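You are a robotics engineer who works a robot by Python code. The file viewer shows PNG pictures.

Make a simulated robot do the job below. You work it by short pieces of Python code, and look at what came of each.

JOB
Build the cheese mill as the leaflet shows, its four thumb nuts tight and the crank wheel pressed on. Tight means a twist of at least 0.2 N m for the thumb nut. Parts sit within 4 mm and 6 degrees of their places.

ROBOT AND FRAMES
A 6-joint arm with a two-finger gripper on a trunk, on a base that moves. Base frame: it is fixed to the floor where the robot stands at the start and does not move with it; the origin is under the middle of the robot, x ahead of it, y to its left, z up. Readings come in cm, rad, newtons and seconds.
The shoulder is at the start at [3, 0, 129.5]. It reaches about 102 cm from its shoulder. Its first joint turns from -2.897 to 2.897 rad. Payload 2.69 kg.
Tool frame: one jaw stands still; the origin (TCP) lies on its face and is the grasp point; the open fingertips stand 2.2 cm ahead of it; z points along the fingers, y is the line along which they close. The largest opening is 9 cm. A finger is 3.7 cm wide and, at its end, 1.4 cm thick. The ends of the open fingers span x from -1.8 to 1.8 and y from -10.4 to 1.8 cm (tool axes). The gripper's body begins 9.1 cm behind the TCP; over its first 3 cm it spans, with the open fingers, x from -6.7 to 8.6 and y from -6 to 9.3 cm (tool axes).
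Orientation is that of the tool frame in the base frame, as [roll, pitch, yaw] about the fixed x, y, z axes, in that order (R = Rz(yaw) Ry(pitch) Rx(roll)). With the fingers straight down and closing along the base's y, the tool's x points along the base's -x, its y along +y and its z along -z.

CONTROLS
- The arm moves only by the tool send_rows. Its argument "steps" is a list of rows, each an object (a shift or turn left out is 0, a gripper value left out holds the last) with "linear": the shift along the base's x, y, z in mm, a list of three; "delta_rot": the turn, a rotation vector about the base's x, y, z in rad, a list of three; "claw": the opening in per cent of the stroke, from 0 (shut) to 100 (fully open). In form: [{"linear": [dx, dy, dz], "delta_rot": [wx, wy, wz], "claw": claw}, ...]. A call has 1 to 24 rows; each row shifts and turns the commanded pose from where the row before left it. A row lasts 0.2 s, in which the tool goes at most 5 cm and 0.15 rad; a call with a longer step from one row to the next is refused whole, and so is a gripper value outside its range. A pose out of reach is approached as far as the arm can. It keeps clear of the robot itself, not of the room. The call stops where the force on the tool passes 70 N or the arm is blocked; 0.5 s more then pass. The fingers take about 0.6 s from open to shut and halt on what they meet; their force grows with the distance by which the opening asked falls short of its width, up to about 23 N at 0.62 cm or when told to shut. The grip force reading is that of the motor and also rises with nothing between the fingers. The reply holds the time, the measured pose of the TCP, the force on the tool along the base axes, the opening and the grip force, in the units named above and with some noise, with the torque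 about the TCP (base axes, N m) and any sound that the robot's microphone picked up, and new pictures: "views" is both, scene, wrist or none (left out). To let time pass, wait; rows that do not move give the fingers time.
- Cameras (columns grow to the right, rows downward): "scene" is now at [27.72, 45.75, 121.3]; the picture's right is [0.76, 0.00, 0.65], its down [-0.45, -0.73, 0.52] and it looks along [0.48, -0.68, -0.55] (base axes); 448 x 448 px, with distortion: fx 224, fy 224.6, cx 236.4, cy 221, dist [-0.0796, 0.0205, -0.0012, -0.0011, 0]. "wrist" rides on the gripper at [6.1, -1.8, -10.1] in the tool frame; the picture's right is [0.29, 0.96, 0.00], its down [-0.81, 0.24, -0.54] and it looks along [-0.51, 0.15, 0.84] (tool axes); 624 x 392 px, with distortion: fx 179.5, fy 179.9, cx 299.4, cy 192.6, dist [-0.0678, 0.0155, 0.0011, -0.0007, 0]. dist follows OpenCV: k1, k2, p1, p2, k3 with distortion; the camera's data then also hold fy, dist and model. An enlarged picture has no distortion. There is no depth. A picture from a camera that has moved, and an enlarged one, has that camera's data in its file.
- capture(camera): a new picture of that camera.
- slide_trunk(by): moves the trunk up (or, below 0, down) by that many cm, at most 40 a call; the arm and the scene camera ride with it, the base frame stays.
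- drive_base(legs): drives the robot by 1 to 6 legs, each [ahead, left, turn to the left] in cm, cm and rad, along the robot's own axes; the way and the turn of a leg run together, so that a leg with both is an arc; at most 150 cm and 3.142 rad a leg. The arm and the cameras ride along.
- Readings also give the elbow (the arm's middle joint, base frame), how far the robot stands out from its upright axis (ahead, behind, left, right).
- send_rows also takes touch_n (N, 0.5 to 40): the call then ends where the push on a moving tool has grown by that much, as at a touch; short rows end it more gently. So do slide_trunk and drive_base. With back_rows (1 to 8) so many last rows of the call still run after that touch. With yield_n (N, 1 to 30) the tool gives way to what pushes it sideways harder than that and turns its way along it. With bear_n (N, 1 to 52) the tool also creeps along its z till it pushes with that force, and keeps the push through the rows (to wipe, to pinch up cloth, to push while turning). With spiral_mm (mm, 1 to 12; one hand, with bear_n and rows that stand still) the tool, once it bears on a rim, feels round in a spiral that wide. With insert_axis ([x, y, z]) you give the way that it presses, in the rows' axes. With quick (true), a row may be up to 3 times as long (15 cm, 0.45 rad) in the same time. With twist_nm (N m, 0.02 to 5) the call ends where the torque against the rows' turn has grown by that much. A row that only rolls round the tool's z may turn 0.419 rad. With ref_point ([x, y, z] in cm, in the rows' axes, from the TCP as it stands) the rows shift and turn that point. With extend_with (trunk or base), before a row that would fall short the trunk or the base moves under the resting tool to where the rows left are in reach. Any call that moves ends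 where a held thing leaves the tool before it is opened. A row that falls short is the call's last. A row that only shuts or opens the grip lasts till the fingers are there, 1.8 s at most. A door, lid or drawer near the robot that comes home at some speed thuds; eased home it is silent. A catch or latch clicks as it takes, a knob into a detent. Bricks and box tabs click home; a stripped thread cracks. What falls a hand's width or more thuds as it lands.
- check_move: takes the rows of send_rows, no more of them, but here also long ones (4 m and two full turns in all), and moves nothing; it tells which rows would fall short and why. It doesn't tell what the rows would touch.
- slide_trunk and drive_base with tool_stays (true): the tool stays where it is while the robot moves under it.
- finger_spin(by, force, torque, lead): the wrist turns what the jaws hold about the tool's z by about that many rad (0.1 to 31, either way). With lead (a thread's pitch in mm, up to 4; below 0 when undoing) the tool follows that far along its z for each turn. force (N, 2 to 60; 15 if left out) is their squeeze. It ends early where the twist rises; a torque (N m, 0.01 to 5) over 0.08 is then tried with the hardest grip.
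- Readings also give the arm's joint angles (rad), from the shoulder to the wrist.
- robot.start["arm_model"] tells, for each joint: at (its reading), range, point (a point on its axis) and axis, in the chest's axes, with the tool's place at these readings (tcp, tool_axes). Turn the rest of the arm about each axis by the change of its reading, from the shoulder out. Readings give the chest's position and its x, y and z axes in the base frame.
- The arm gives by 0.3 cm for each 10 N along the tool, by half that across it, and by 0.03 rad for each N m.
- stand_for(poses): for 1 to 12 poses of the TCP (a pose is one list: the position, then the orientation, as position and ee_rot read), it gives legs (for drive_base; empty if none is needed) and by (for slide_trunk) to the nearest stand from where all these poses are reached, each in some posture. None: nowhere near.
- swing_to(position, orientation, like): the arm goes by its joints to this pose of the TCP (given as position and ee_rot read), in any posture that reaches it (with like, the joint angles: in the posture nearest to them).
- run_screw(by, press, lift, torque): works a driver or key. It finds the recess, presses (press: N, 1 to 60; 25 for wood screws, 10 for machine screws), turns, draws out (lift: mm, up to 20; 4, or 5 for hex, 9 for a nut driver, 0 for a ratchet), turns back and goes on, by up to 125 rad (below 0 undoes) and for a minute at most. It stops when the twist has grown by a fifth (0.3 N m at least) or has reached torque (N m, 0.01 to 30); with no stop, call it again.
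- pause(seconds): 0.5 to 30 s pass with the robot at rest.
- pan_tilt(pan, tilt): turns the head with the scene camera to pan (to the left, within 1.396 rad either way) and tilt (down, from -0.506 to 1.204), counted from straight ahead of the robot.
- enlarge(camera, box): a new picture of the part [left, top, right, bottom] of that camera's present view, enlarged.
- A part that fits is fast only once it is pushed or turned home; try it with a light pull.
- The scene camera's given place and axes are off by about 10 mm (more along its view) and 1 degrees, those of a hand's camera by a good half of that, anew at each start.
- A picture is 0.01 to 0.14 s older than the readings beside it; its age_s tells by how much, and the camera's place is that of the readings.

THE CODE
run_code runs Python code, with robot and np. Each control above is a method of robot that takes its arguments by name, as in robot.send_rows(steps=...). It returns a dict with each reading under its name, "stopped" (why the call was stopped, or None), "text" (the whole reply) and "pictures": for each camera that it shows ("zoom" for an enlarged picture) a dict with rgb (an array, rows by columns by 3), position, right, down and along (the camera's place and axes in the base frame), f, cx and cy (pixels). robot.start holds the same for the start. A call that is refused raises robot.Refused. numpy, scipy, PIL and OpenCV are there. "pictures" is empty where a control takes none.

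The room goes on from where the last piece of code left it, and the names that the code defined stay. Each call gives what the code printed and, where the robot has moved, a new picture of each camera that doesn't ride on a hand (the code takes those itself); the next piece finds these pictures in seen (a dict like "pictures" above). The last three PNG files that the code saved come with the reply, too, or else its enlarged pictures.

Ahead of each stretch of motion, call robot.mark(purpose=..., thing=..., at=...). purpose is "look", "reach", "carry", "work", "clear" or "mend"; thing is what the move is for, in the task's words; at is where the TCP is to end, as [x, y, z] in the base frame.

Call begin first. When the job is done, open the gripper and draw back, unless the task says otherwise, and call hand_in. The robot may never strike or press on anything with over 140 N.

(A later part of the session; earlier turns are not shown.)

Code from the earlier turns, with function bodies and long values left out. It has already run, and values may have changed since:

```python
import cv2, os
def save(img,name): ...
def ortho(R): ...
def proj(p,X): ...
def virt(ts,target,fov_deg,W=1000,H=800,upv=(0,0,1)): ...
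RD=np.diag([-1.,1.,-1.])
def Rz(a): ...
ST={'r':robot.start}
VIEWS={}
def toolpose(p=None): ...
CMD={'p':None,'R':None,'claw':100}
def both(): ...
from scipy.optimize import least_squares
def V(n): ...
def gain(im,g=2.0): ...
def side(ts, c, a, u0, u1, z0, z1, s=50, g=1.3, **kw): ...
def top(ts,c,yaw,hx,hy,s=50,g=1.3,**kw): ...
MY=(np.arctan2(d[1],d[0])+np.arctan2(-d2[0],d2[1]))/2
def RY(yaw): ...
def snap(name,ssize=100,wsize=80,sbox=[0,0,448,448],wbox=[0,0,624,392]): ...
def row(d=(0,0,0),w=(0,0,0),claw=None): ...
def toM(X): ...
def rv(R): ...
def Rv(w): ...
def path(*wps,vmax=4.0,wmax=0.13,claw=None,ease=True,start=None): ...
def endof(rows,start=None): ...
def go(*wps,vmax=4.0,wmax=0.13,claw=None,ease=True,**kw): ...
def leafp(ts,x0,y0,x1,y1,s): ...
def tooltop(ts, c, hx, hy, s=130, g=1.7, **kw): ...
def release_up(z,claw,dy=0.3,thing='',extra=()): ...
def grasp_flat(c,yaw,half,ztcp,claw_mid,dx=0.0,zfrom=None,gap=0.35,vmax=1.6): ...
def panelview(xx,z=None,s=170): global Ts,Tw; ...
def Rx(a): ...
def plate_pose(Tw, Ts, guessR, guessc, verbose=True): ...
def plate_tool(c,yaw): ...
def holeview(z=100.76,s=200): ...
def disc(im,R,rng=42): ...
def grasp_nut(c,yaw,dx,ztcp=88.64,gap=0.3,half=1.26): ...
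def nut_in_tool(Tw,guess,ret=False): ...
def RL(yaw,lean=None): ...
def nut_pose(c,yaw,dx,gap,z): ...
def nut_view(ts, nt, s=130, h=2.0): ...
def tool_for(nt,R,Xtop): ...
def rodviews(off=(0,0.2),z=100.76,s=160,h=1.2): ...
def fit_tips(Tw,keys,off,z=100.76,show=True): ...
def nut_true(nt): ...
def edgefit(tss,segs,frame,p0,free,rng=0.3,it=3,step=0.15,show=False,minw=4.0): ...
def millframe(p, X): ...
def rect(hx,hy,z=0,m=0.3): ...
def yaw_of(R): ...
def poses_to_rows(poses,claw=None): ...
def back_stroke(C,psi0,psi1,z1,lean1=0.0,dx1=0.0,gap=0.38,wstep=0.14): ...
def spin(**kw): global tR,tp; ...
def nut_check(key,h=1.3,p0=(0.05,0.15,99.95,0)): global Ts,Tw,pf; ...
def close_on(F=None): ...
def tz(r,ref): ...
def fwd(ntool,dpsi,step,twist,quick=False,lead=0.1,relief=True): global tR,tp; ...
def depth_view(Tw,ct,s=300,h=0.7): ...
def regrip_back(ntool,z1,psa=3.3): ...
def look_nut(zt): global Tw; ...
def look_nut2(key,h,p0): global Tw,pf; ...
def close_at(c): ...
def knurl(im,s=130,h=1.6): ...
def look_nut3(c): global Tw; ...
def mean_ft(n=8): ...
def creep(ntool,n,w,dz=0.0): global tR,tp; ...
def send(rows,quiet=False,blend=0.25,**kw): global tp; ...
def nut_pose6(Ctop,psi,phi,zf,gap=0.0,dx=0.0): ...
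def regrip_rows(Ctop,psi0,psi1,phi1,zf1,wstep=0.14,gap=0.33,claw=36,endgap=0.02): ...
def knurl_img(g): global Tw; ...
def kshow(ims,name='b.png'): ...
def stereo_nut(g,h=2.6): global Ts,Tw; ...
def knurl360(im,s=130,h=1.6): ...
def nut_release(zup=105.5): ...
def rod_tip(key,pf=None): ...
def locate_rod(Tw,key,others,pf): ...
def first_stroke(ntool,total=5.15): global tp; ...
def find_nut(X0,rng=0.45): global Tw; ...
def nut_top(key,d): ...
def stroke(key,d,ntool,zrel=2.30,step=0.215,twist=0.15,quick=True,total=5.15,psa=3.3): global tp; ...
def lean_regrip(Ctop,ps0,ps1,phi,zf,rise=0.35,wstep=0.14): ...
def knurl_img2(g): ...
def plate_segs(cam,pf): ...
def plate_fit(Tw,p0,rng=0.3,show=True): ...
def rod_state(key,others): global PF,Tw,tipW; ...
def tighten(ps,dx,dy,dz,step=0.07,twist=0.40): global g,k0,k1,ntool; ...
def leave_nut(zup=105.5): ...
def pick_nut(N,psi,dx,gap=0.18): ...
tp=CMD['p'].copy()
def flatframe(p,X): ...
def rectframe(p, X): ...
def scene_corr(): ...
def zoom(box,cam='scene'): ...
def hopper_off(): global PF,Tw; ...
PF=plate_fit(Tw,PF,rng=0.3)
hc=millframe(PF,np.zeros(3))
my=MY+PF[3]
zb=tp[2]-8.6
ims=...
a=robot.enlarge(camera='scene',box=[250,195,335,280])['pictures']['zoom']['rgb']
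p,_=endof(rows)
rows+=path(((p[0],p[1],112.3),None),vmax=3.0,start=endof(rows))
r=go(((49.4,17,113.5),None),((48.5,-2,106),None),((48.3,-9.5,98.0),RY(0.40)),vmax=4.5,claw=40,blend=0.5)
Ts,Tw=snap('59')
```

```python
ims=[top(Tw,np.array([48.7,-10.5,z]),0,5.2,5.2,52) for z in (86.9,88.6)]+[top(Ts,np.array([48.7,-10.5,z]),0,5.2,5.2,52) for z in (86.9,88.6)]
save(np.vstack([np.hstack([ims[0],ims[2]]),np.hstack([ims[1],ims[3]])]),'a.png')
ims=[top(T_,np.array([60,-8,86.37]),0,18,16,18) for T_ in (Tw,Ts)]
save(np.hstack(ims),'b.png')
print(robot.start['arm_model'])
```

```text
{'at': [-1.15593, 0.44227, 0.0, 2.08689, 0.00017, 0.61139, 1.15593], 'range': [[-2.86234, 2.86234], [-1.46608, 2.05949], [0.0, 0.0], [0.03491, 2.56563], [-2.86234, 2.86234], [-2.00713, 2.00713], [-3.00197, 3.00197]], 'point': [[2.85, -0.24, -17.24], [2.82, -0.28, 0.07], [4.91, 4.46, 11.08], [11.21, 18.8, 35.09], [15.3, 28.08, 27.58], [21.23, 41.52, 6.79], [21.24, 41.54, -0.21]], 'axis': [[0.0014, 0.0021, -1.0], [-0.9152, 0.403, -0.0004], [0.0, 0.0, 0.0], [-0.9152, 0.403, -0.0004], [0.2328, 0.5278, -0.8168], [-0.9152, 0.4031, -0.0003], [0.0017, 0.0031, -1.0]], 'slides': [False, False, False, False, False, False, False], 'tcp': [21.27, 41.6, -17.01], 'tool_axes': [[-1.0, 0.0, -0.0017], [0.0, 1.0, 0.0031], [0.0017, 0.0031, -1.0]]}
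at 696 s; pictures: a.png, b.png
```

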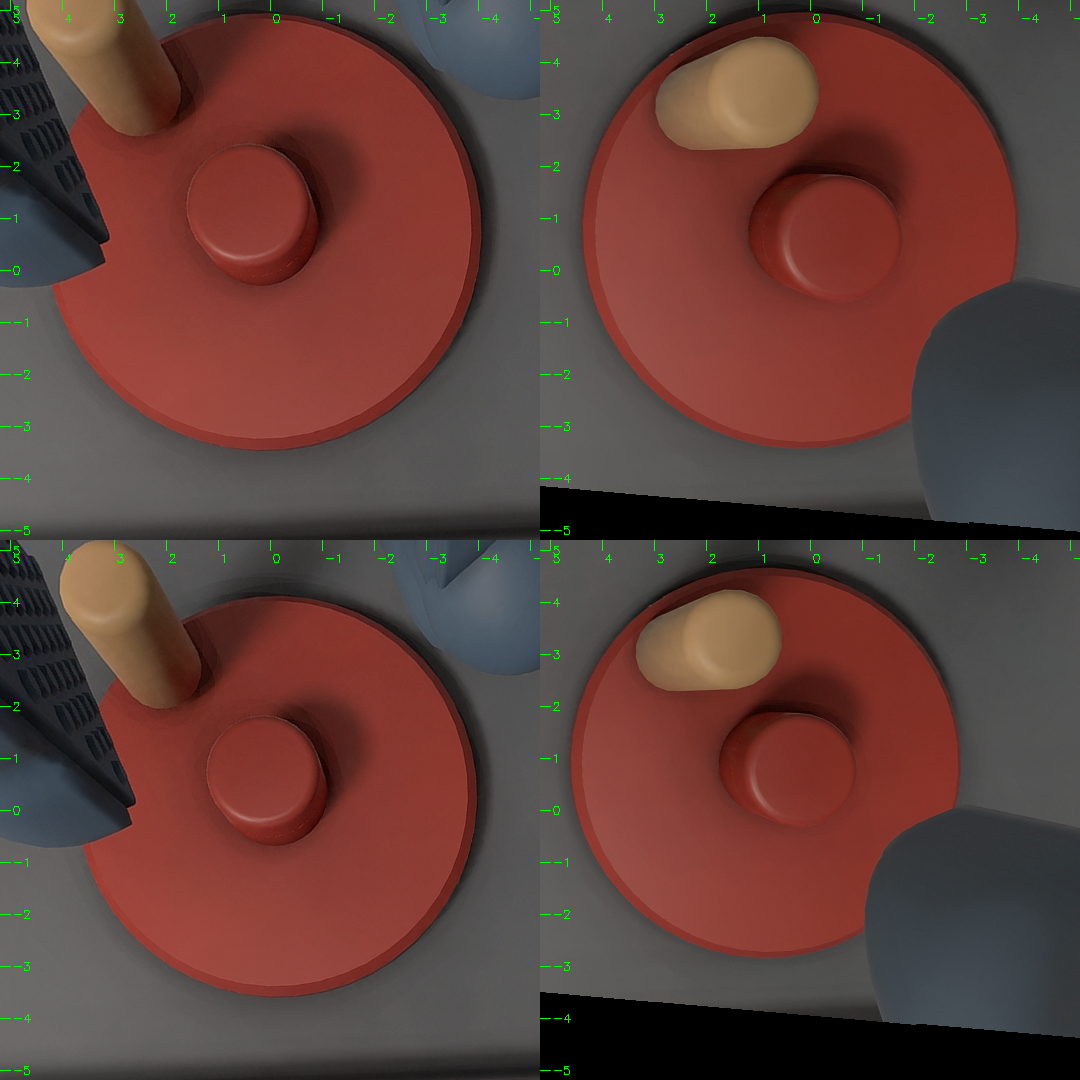

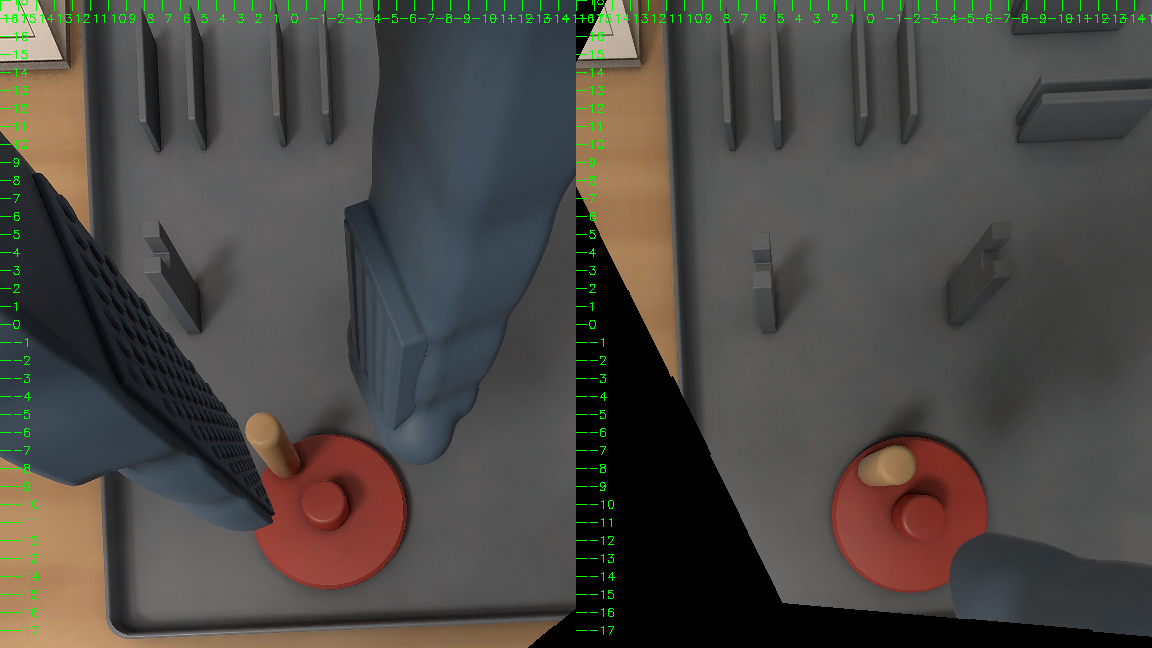

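```python
def circfit(tss,c0,r0,z,th0=0,th1=2*np.pi,rng=0.2,free=[0,1,3],n=24,show=False):
    th=np.linspace(th0,th1,n+1)
    segs=[((np.cos(a)*r0,np.sin(a)*r0,0),(np.cos(b)*r0,np.sin(b)*r0,0),(np.cos((a+b)/2),np.sin((a+b)/2),0)) for a,b in zip(th[:-1],th[1:])]
    fr=lambda p,X:X*p[3]+p[:3]
    p=edgefit(tss,segs,fr,[c0[0],c0[1],z,1.0],free,rng=rng,show=show); return p[:3],p[3]*r0
for z in (86.9,87.0,87.1):
    print(z,[ (np.round(c,3),round(r_,3)) for c,r_ in [circfit([T_],(49.5,-10.33),4.0,z,th0=1.8,th1=5.0,rng=0.1) for T_ in (Tw,Ts)]])
for z in (88.3,88.45,88.6):
    print(z,[ (np.round(c,3),round(r_,3)) for c,r_ in [circfit([Tw],(49.52,-10.33),1.08,z,th0=-1.0,th1=2.0,rng=0.15),circfit([Ts],(49.52,-10.33),1.08,z,th0=-3.1,th1=0,rng=0.3)]])
AM=robot.start['arm_model']
def fk(q,r=None):
    r=r or ST['r']; P=[np.array(p,float) for p in AM['point']]+[np.array(AM['tcp'],float)]; A=[np.array(a,float) for a in AM['axis']]; Rt=np.array(AM['tool_axes']).T
    for i in range(7):
        if np.linalg.norm(A[i])<0.5: continue
        Q=Rv(A[i]/np.linalg.norm(A[i])*(q[i]-AM['at'][i]))
        for j in range(i+1,8): P[j]=P[i]+Q@(P[j]-P[i])
        for j in range(i+1,7): A[j]=Q@A[j]
        Rt=Q@Rt
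    C=np.array(r['chest axes']).T if 'chest axes' in r else np.eye(3); o=np.array(r['chest position'])
    return [o+C@p for p in P],[C@a for a in A],C@Rt
print([k for k in ST['r'].keys()])
```

```text
86.9 [(array([ 49.513, -10.315,  86.9  ]), np.float64(4.038)), (array([ 49.46 , -10.393,  86.9  ]), np.float64(4.049))]
87.0 [(array([ 49.485, -10.331,  87.   ]), np.float64(4.018)), (array([ 49.47 , -10.353,  87.   ]), np.float64(4.024))]
87.1 [(array([ 49.458, -10.347,  87.1  ]), np.float64(4.0)), (array([ 49.478, -10.312,  87.1  ]), np.float64(3.999))]
88.3 [(array([ 49.52 , -10.306,  88.3  ]), np.float64(1.117)), (array([ 49.462, -10.342,  88.3  ]), np.float64(1.133))]
88.45 [(array([ 49.408, -10.364,  88.45 ]), np.float64(1.133)), (array([ 49.477, -10.278,  88.45 ]), np.float64(1.121))]
88.6 [(array([ 49.424, -10.36 ,  88.6  ]), np.float64(1.102)), (array([ 49.49 , -10.213,  88.6  ]), np.float64(1.109))]
['stopped', 'text', 'time', 'position', 'ee_rot', 'force', 'ft_torque', 'grip_width', 'finger_force', 'joint angles', 'elbow', "joints allow a turn about the tool's z of", 'trunk travel left (down, up)', 'robot x, y, heading', 'stands out', 'chest position', 'chest axes', 'head pan, tilt', 'pictures']
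at 696 s; pictures: none, as the robot has not moved
```

```python
def ik(p,R,q0):
    idx=[0,1,3,4,5,6]
    def f(x):
        q=np.array(q0,float); q[idx]=x; P,A,Rt=fk(q); return np.r_[P[7]-p,30*rv(ortho(Rt)@R.T)]
    s=least_squares(f,np.array(q0,float)[idx]); q=np.array(q0,float); q[idx]=s.x; return q,np.abs(s.fun).max()
q=np.array(ST['r']['joint angles']); P,A,Rt=fk(q); print(P[7],tp)
PF=np.array([-0.06,-0.03,99.95,-0.017]); my=MY+PF[3]
RH=Rz(my)@Rx(np.pi/2)@RD; print(RH)
tip=millframe(PF,np.array([0.07,-8.9,95.8-99.95])); print('tip',tip)
pH=tip+RH@[0,1.18,-2.8-2.0]
p0=np.array([48.7,-9.4,92.]); R0=RY(0.62); w=rv(RH@R0.T); print(w,np.linalg.norm(w))
for s in np.linspace(0,1,9):
    p=p0+(pH-p0)*s+[0,0,5*np.sin(np.pi*s)]; R=Rv(w*s)@R0; q,e=ik(p,R,q); P,A,_=fk(q); print(np.round(q,2),round(e,3),'wrist',np.round(P[5],1),'ax6',np.round(A[5],2),'elbow',np.round(P[3],1))
```

```text
[48.195 -9.758 98.171] [48.282 -9.483 97.931]
[[-0.999 -0.    -0.051]
 [-0.051  0.     0.999]
 [ 0.     1.    -0.   ]]
tip [50.83  13.675 95.8  ]
[ 1.5    0.523 -0.446] 1.6497150533674991
[-0.16  0.59  0.    2.3  -0.01  0.25 -0.46] 0.0 wrist [ 48.7  -9.4 115.8] ax6 [-0.16  0.99  0.  ] elbow [ 35.6 -11.5 151. ]
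[-0.1   0.55  0.    2.26  0.49  0.42 -0.93] 0.0 wrist [ 50.4 -11.6 117.9] ax6 [0.36 0.92 0.15] elbow [ 34.6 -13.2 152. ]
[-0.04  0.54  0.    2.22  0.73  0.6  -1.12] 0.0 wrist [ 51.8 -13.7 118.7] ax6 [0.59 0.77 0.24] elbow [ 34.5 -14.5 152.2]
[ 0.    0.57  0.    2.19  0.89  0.77 -1.23] 0.0 wrist [ 52.9 -15.5 118.2] ax6 [0.72 0.63 0.29] elbow [ 35.4 -15.5 151.5]
[ 0.03  0.63  0.    2.17  1.04  0.92 -1.31] 0.0 wrist [ 53.5 -16.8 116.2] ax6 [0.83 0.48 0.29] elbow [ 37.1 -16.4 150.1]
[ 0.05  0.71  0.    2.15  1.18  1.08 -1.39] 0.0 wrist [ 53.8 -17.5 112.8] ax6 [0.9  0.34 0.26] elbow [ 39.6 -16.9 147.6]
[ 0.05  0.82  0.    2.12  1.31  1.23 -1.46] 0.0 wrist [ 53.7 -17.5 108.2] ax6 [0.96 0.22 0.19] elbow [ 42.5 -17.  144.2]
[ 0.03  0.96  0.    2.09  1.42  1.39 -1.52] 0.0 wrist [ 53.1 -16.6 102.8] ax6 [0.99 0.12 0.1 ] elbow [ 45.5 -16.5 139.7]
[-0.01  1.1   0.    2.03  1.53  1.57 -1.56] 0.0 wrist [ 52.3 -14.9  97. ] ax6 [1.   0.05 0.01] elbow [ 48.1 -15.  134.4]
at 696 s; pictures: none, as the robot has not moved
```

```python
cw=np.array([49.475,-10.338,0]); psi=0.66
b=cw+Rz(psi)@[0,1.21,0]
robot.mark(purpose='reach',thing='crank wheel',at=[float(b[0]),float(b[1]),89.3])
a=cw+Rz(psi)@[0,1.53,0]
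rows=path(((a[0],a[1],94.5),RY(psi)),((a[0],a[1],89.9),None),((b[0],b[1],89.32),None),vmax=2.0)
r=send(rows+[row(claw=29),row(claw=0),row()],blend=0.25)
Ts,Tw=snap('60')
both()
```

```text
t 698.9 F [0.2, 0.3, 0.0] T [0.07, 0.03, -0.02] w 2.05 gf 23.1 q [-0.148, 0.654, 0.0, 2.29, -0.028, 0.201, -0.49]
   >> mean force: [-0.22, 0.08, 1.77]
   tool [48.688 -9.519 89.331] rv [-0.004  0.007  0.665] err [-0.034 -0.102  0.008] [-0.004  0.004  0.004]
at 699 s; pictures: scene, both.png
```

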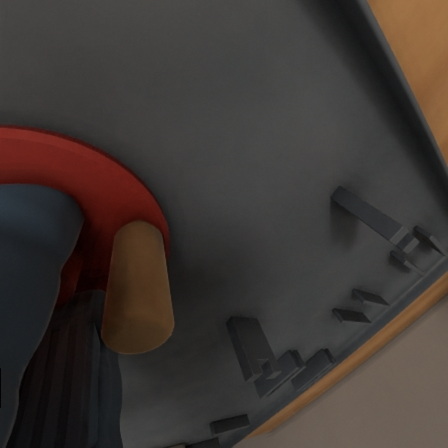

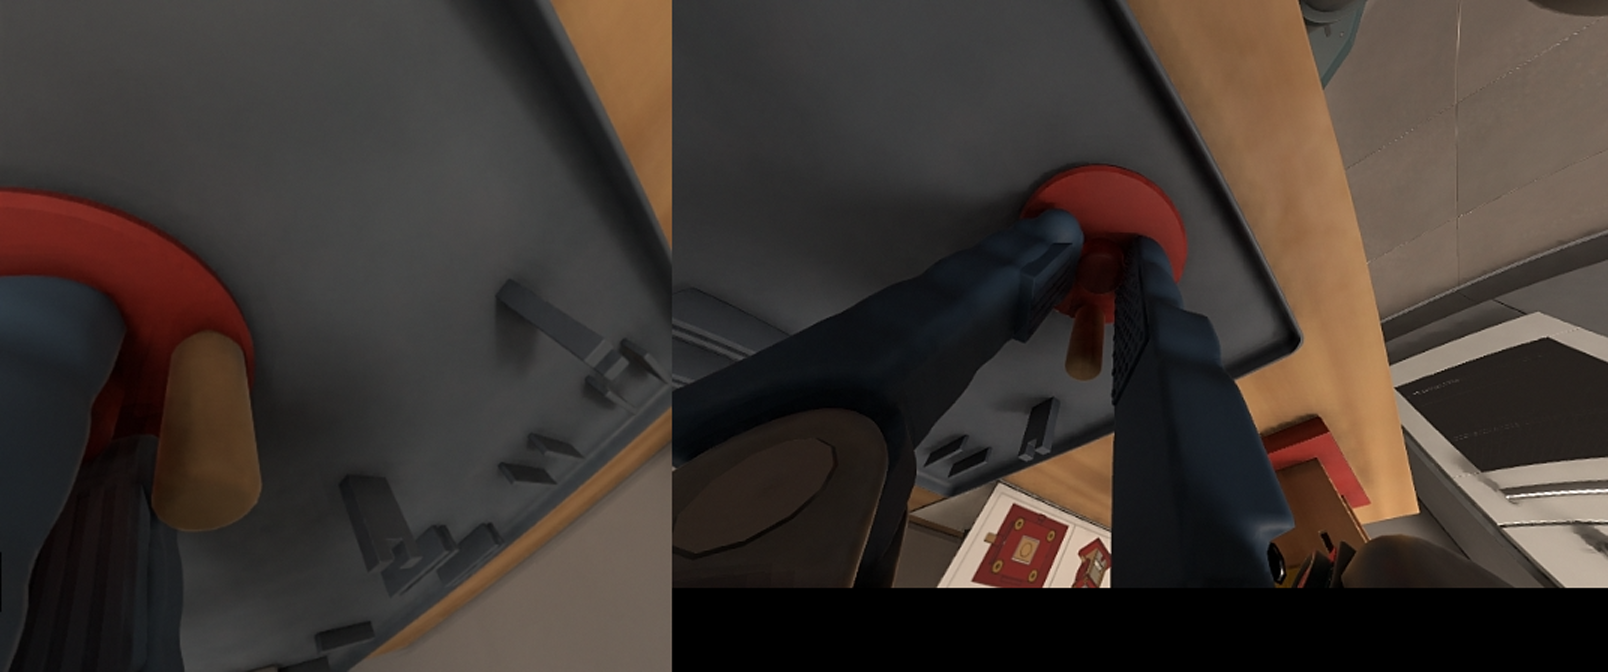

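```python
pA=tip+RH@[-2.5,5.13,-7.95]; print(pA)
p0=CMD['p'].copy(); R0=CMD['R'].copy(); w=rv(RH@R0.T)
wps=[((p0[0],p0[1]+0.1,93.0),None),((50.3,-5.5,99.5),Rv(w*0.3)@R0),((52.5,1.0,102.3),Rv(w*0.7)@R0),(tuple(pA),RH)]
rows=path(*wps,vmax=3.0,wmax=0.12); print(len(rows))
print(robot.check_move(steps=rows[:24])['text'])
```

```text
[ 53.73    5.863 100.93 ]
17
every row is in reach
at 699 s; pictures: scene
```

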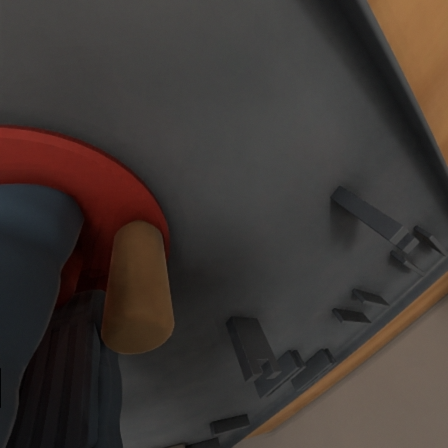

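```python
pe=tip+RH@[0,1.13,-1.6]
robot.mark(purpose='carry',thing='crank wheel',at=[float(x) for x in pe])
r=send(rows,blend=0.5)
Ts,Tw=snap('61')
both()
```

```text
t 702.9 F [-0.5, 0.6, -1.6] T [-0.06, -0.03, 0.0] w 1.98 gf 22.7 q [0.065, 1.005, 0.0, 2.021, 1.457, 1.583, -1.461]
   tool [ 53.614   5.704 100.86 ] rv [1.569 0.036 0.037] err [-0.058 -0.079 -0.035] [-0.001 -0.    -0.002]
at 703 s; pictures: scene, both.png
```

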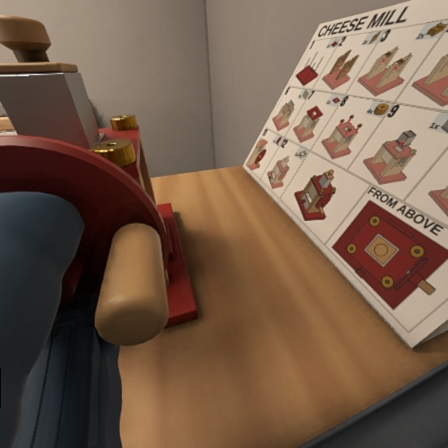

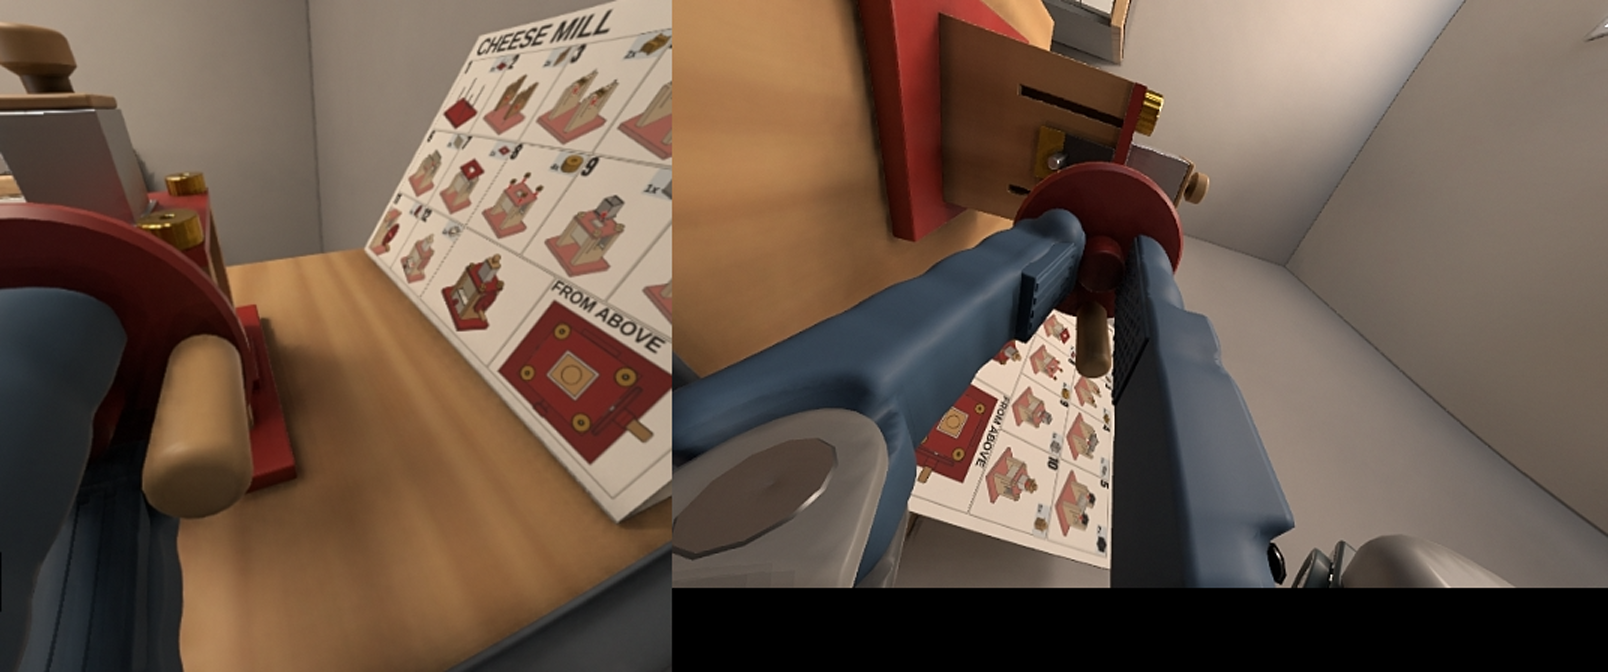

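```python
ims=[tooltop(Tw,(0,-1.1,2.3),5,5,55),tooltop(Ts,(0,-1.1,2.3),5,5,55)]
save(np.hstack(ims),'a.png')
ex=Rz(my)[:,0]
save(np.hstack([side(Tw,millframe(PF,np.array([0,-8.9,0])),ex,-2,2,93.8,97.8,130,g=1.7),side(Tw,millframe(PF,np.array([0,-6.85,0])),ex,-2,2,93.8,97.8,130,g=1.7)]),'b.png')
save(side(Tw,millframe(PF,np.array([0,-6.5,0])),ex,-7,7,86,102,60,g=1.7),'c.png')
```

```text
at 703 s; pictures: a.png, b.png, c.png
```

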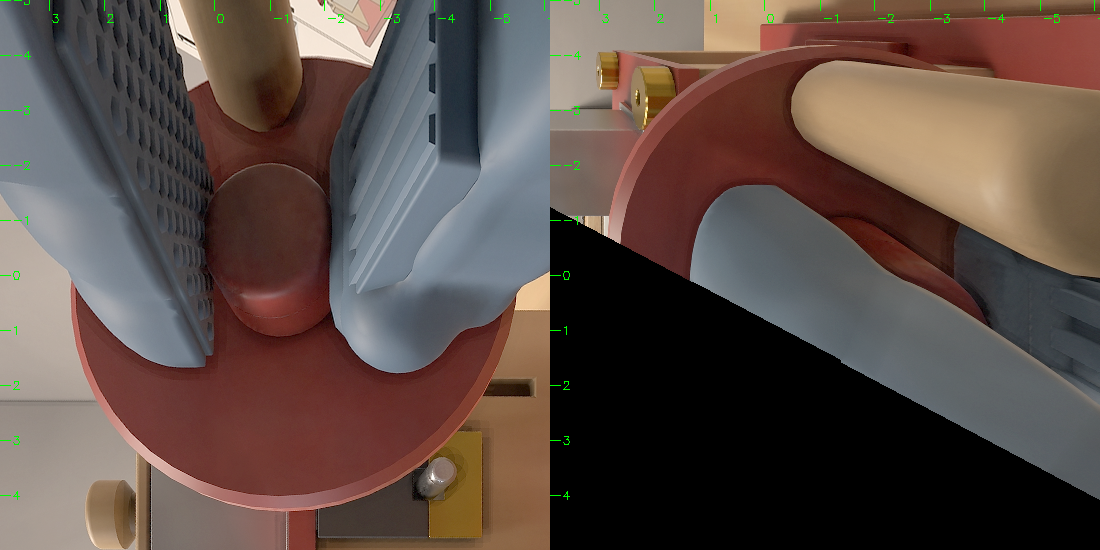

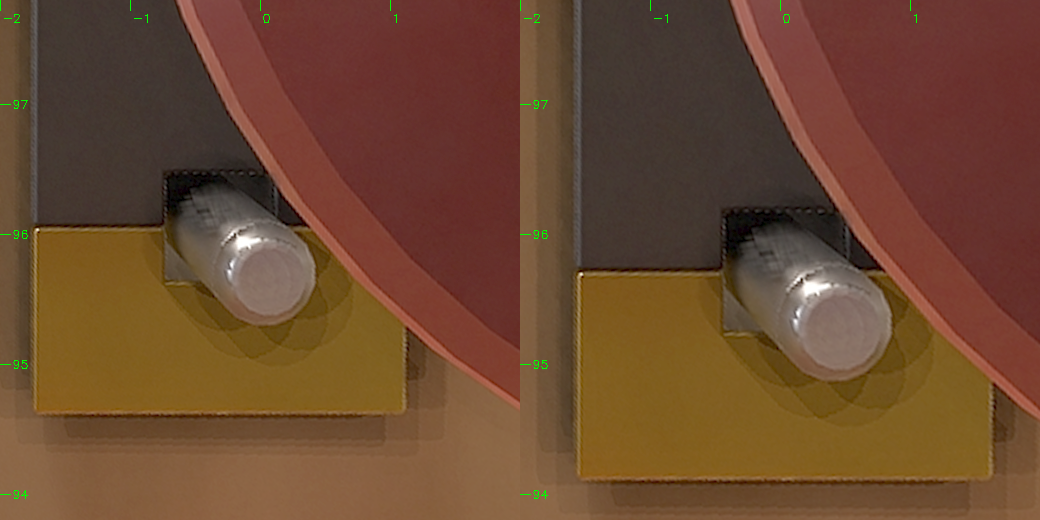

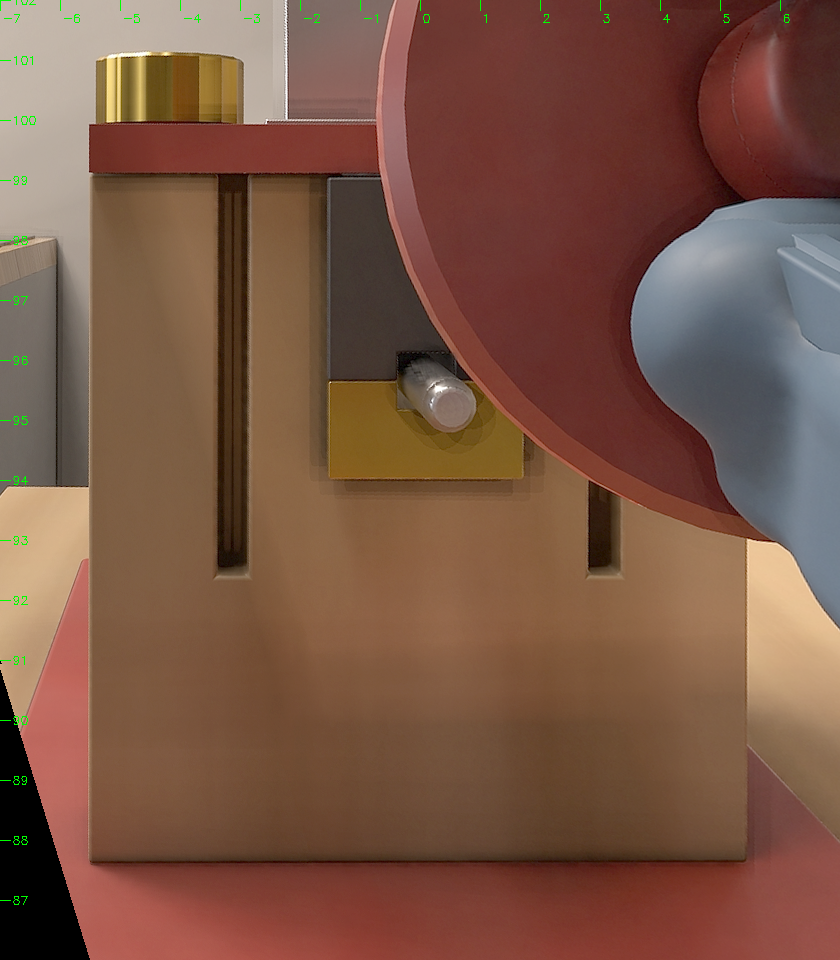

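```python
def arc(r,z,a0,a1,n=None):
    n=n or max(3,int((a1-a0)*r/0.6)); th=np.linspace(a0,a1,n+1)
    return [((np.cos(a)*r,np.sin(a)*r,z),(np.cos(b)*r,np.sin(b)*r,z),(np.cos((a+b)/2),np.sin((a+b)/2),0)) for a,b in zip(th[:-1],th[1:])]
def toolof(name):
    p=VIEWS['w'+name]['ts'][0]; return toolpose(p)
def wframe(name):
    t,R=toolof(name)
    return lambda p,X:(X@Rv([p[3],p[4],0]).T+p[:3])@R.T+t
def drawwheel(name,p,cam,s=110):
    t,R=toolof(name); ts=V(cam+name); fr=wframe(name)
    v=virt(ts,fr(p,np.array([0,0,-1.0])),52 if cam=='w' else 75,W=800,H=800,upv=R[:,1]); im=gain(v['rgb'],1.7).copy()
    th=np.linspace(0,2*np.pi,120)
    for (r_,z,cx,cy) in [(4.0,0,0,0),(4.2,0.2,0,0),(1.1,0,0,0),(1.1,-1.35,0,0),(0.8,0,HX,HY),(0.8,-4.3,HX,HY)]:
        uv=proj(v,fr(p,np.c_[cx+r_*np.cos(th),cy+r_*np.sin(th),z+0*th]))
        for u in uv: cv2.circle(im,(int(u[0]*16),int(u[1]*16)),10,(0,255,0),-1,cv2.LINE_AA,4)
    return im
HX,HY=-3.1,0.1
t,R=toolof('60'); p60=np.r_[R.T@(np.array([49.475,-10.338,87.04])-t),0,0]; print(p60)
save(np.vstack([np.hstack([drawwheel(n,p60,'w'),drawwheel(n,p60,'s')]) for n in ('60','61')]),'a.png')
```

```text
[-0.041 -1.187  2.284  0.     0.   ]
at 703 s; pictures: a.png
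```

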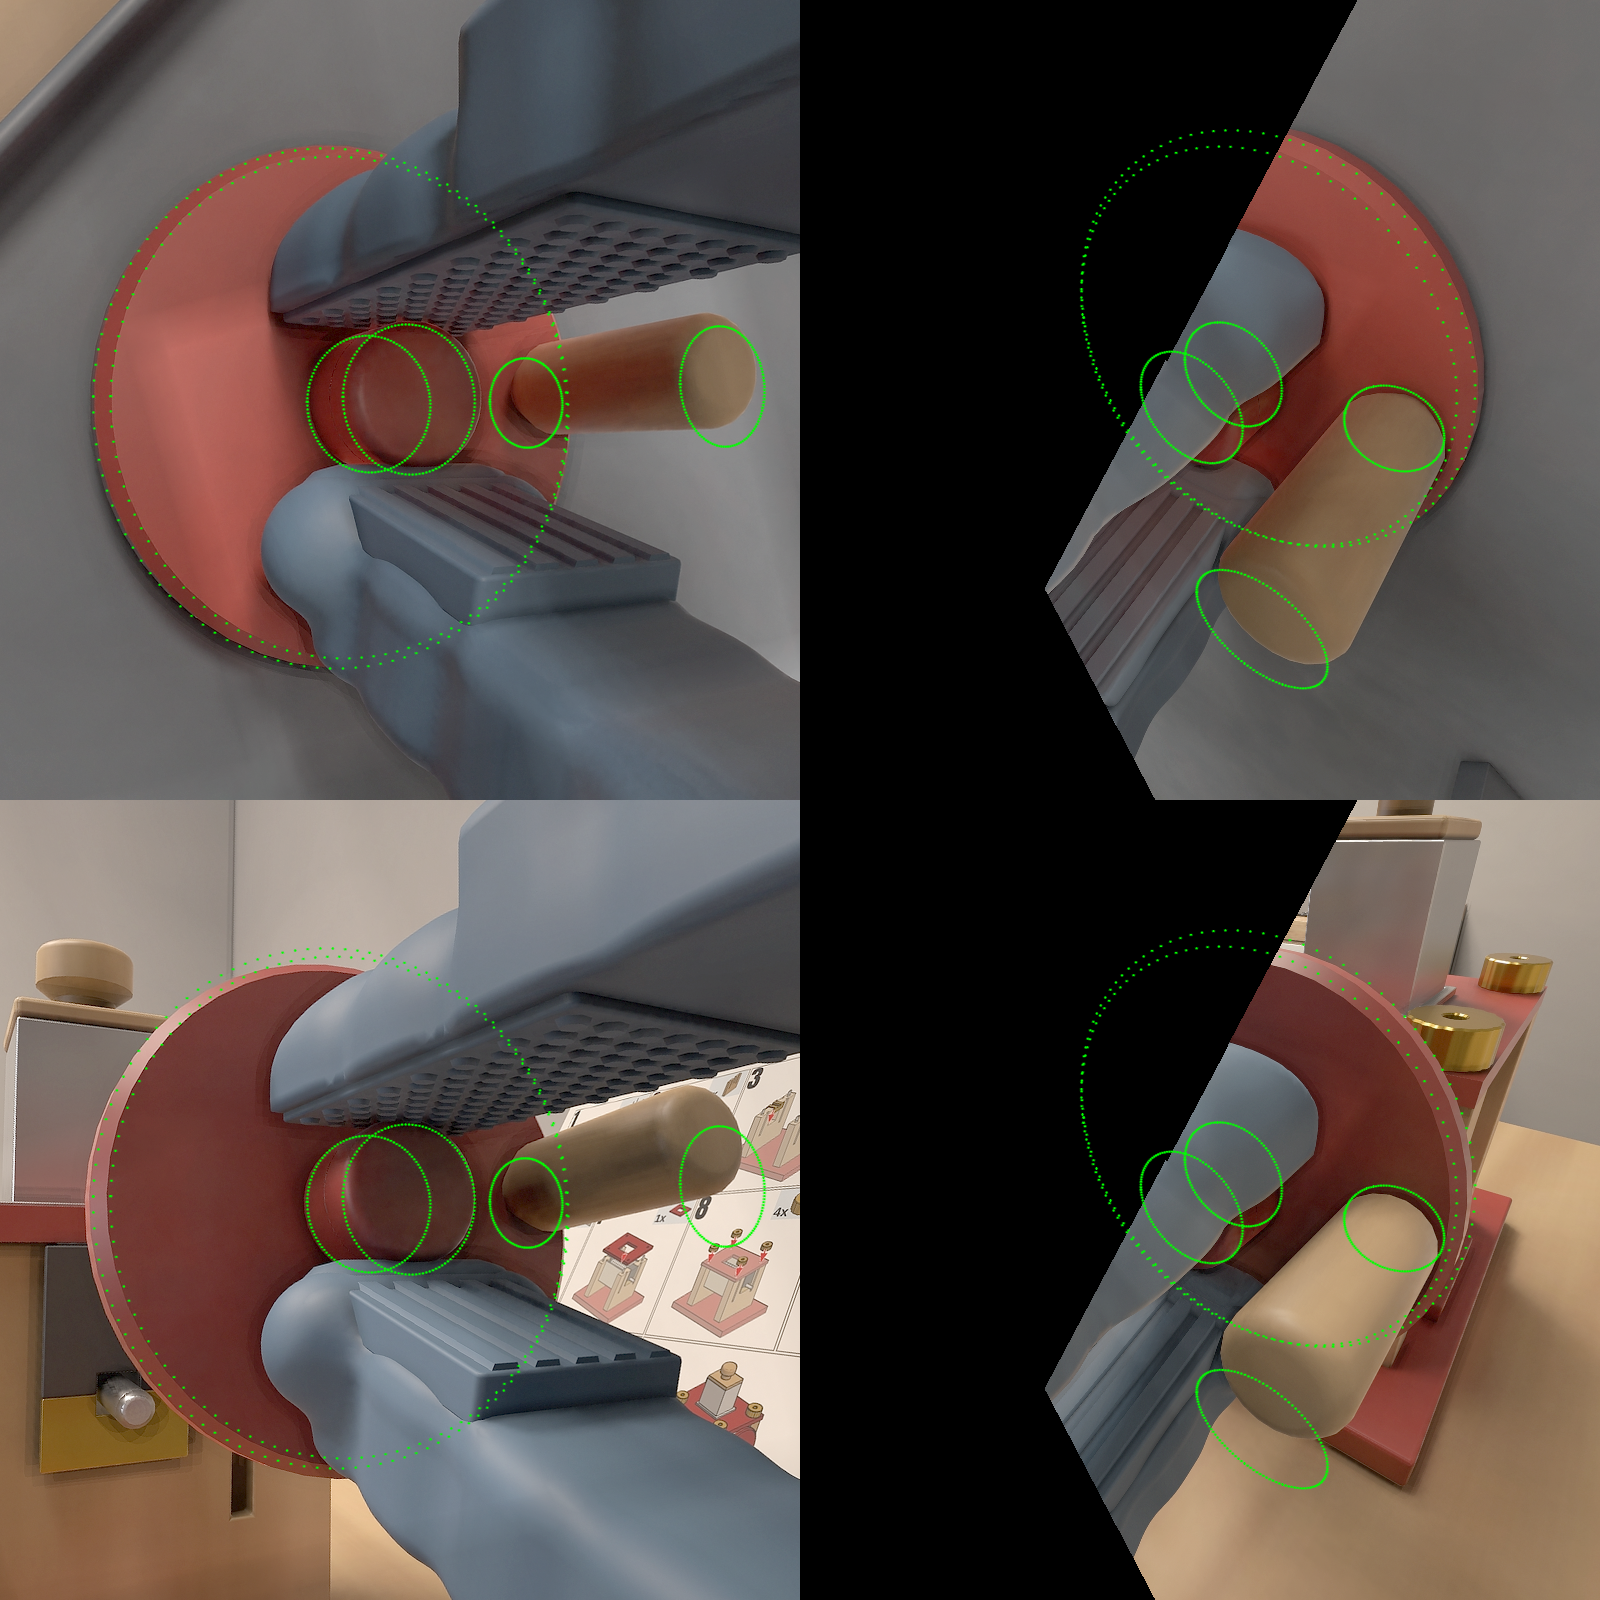

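```python
def wframe6(t,R):
    return lambda p,X:(X@(Rv([p[3],p[4],0])@Rz(p[5])).T+p[:3])@R.T+t
def cyl_segs(cam,cx,cy,r_,z0,z1,sides=(1,-1)):
    d=np.array([cam[0]-cx,cam[1]-cy]); L=np.linalg.norm(d); a=np.arctan2(d[1],d[0]); out=[]
    for s in sides:
        b=a+s*np.arccos(r_/L); n=np.array([np.cos(b),np.sin(b),0]); P=np.array([cx,cy,0])+r_*n
        out.append((tuple(P+[0,0,z0]),tuple(P+[0,0,z1]),tuple(n)))
    return out
def wheel_segs(p,hr=3.2,rh=0.8):
    cam=(Rv([p[3],p[4],0])@Rz(p[5])).T@(np.array([5.75,-1.9,-9.55])-p[:3])
    return arc(4.0,0,-1.05,1.25)+cyl_segs(cam,-hr,0,rh,-0.9,-3.7)+arc(4.17,0.17,np.pi+0.12,np.pi+0.3)
def drawwheel(Tw_,t,R,p,hr=3.2):
    fr=wframe6(t,R)
    v=virt(Tw_,fr(p,np.array([0,0,-1.0])),50,W=900,H=800,upv=R[:,1]); im=gain(v['rgb'],1.7).copy()
    th=np.linspace(0,2*np.pi,120)
    for (r_,z,cx,cy) in [(4.0,0,0,0),(4.2,0.2,0,0),(1.1,0,0,0),(1.1,-1.35,0,0),(0.8,0,-hr,0),(0.8,-3.8,-hr,0)]:
        uv=proj(v,fr(p,np.c_[cx+r_*np.cos(th),cy+r_*np.sin(th),z+0*th]))
        for u in uv: cv2.circle(im,(int(u[0]*16),int(u[1]*16)),10,(0,255,0),-1,cv2.LINE_AA,4)
    return im
def wheel_fit(Tw_,t,R,p0,free=[0,1,2,3,4,5],rng=0.15,show=True):
    p=np.array(p0,float)
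    for k in range(2): p=edgefit([Tw_],wheel_segs(p),wframe6(t,R),p,free,rng=rng if k==0 else 0.1,show=show and k==1,minw=2)
    return p
t,R=toolof('60'); print('flat tilt in tool',rv(R.T@RY(yaw_of(R))))
q60=wheel_fit(V('w60'),t,R,[-0.04,-1.19,2.284,0,0,-0.09],rng=0.1); print(q60)
im0=drawwheel(V('w60'),t,R,q60)
t,R=toolof('61')
q61=wheel_fit(V('w61'),t,R,[0.02,-1.3,2.3,0.09,0.0,-0.1],rng=0.15); print(q61)
save(np.hstack([im0,drawwheel(V('w61'),t,R,q61)]),'a.png')
```

```text
flat tilt in tool [-0.002 -0.008  0.   ]
inliers [(4, 4, -0.001), (4, 4, -0.001), (4, 4, 0.005), (4, 4, 0.0), (4, 4, 0.001), (4, 4, -0.004), (4, 4, -0.004), (4, 4, -0.004), (4, 4, -0.004), (4, 4, 0.001), (4, 4, 0.001), (4, 4, 0.001), (4, 4, 0.001), (4, 4, 0.0), (4, 4, 0.001), (18, 18, 0.009), (16, 18, -0.011), (1, 3, 0.048), (3, 3, -0.006), (3, 3, -0.006)]
[-0.038 -1.15   2.234  0.006  0.007 -0.088]
inliers [(4, 4, 0.001), (4, 4, 0.001), (4, 4, 0.0), (4, 4, 0.005), (4, 4, -0.001), (4, 4, -0.001), (4, 4, -0.001), (4, 4, -0.001), (4, 4, -0.0), (4, 4, 0.005), (4, 4, 0.001), (4, 4, 0.002), (4, 4, 0.002), (4, 4, -0.002), (4, 4, -0.002), (15, 16, 0.004), (16, 18, -0.001), (2, 3, -0.001), (3, 3, -0.001), (3, 3, -0.001)]
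[ 0.014 -1.238  2.32   0.123  0.012 -0.109]
at 703 s; pictures: a.png
```

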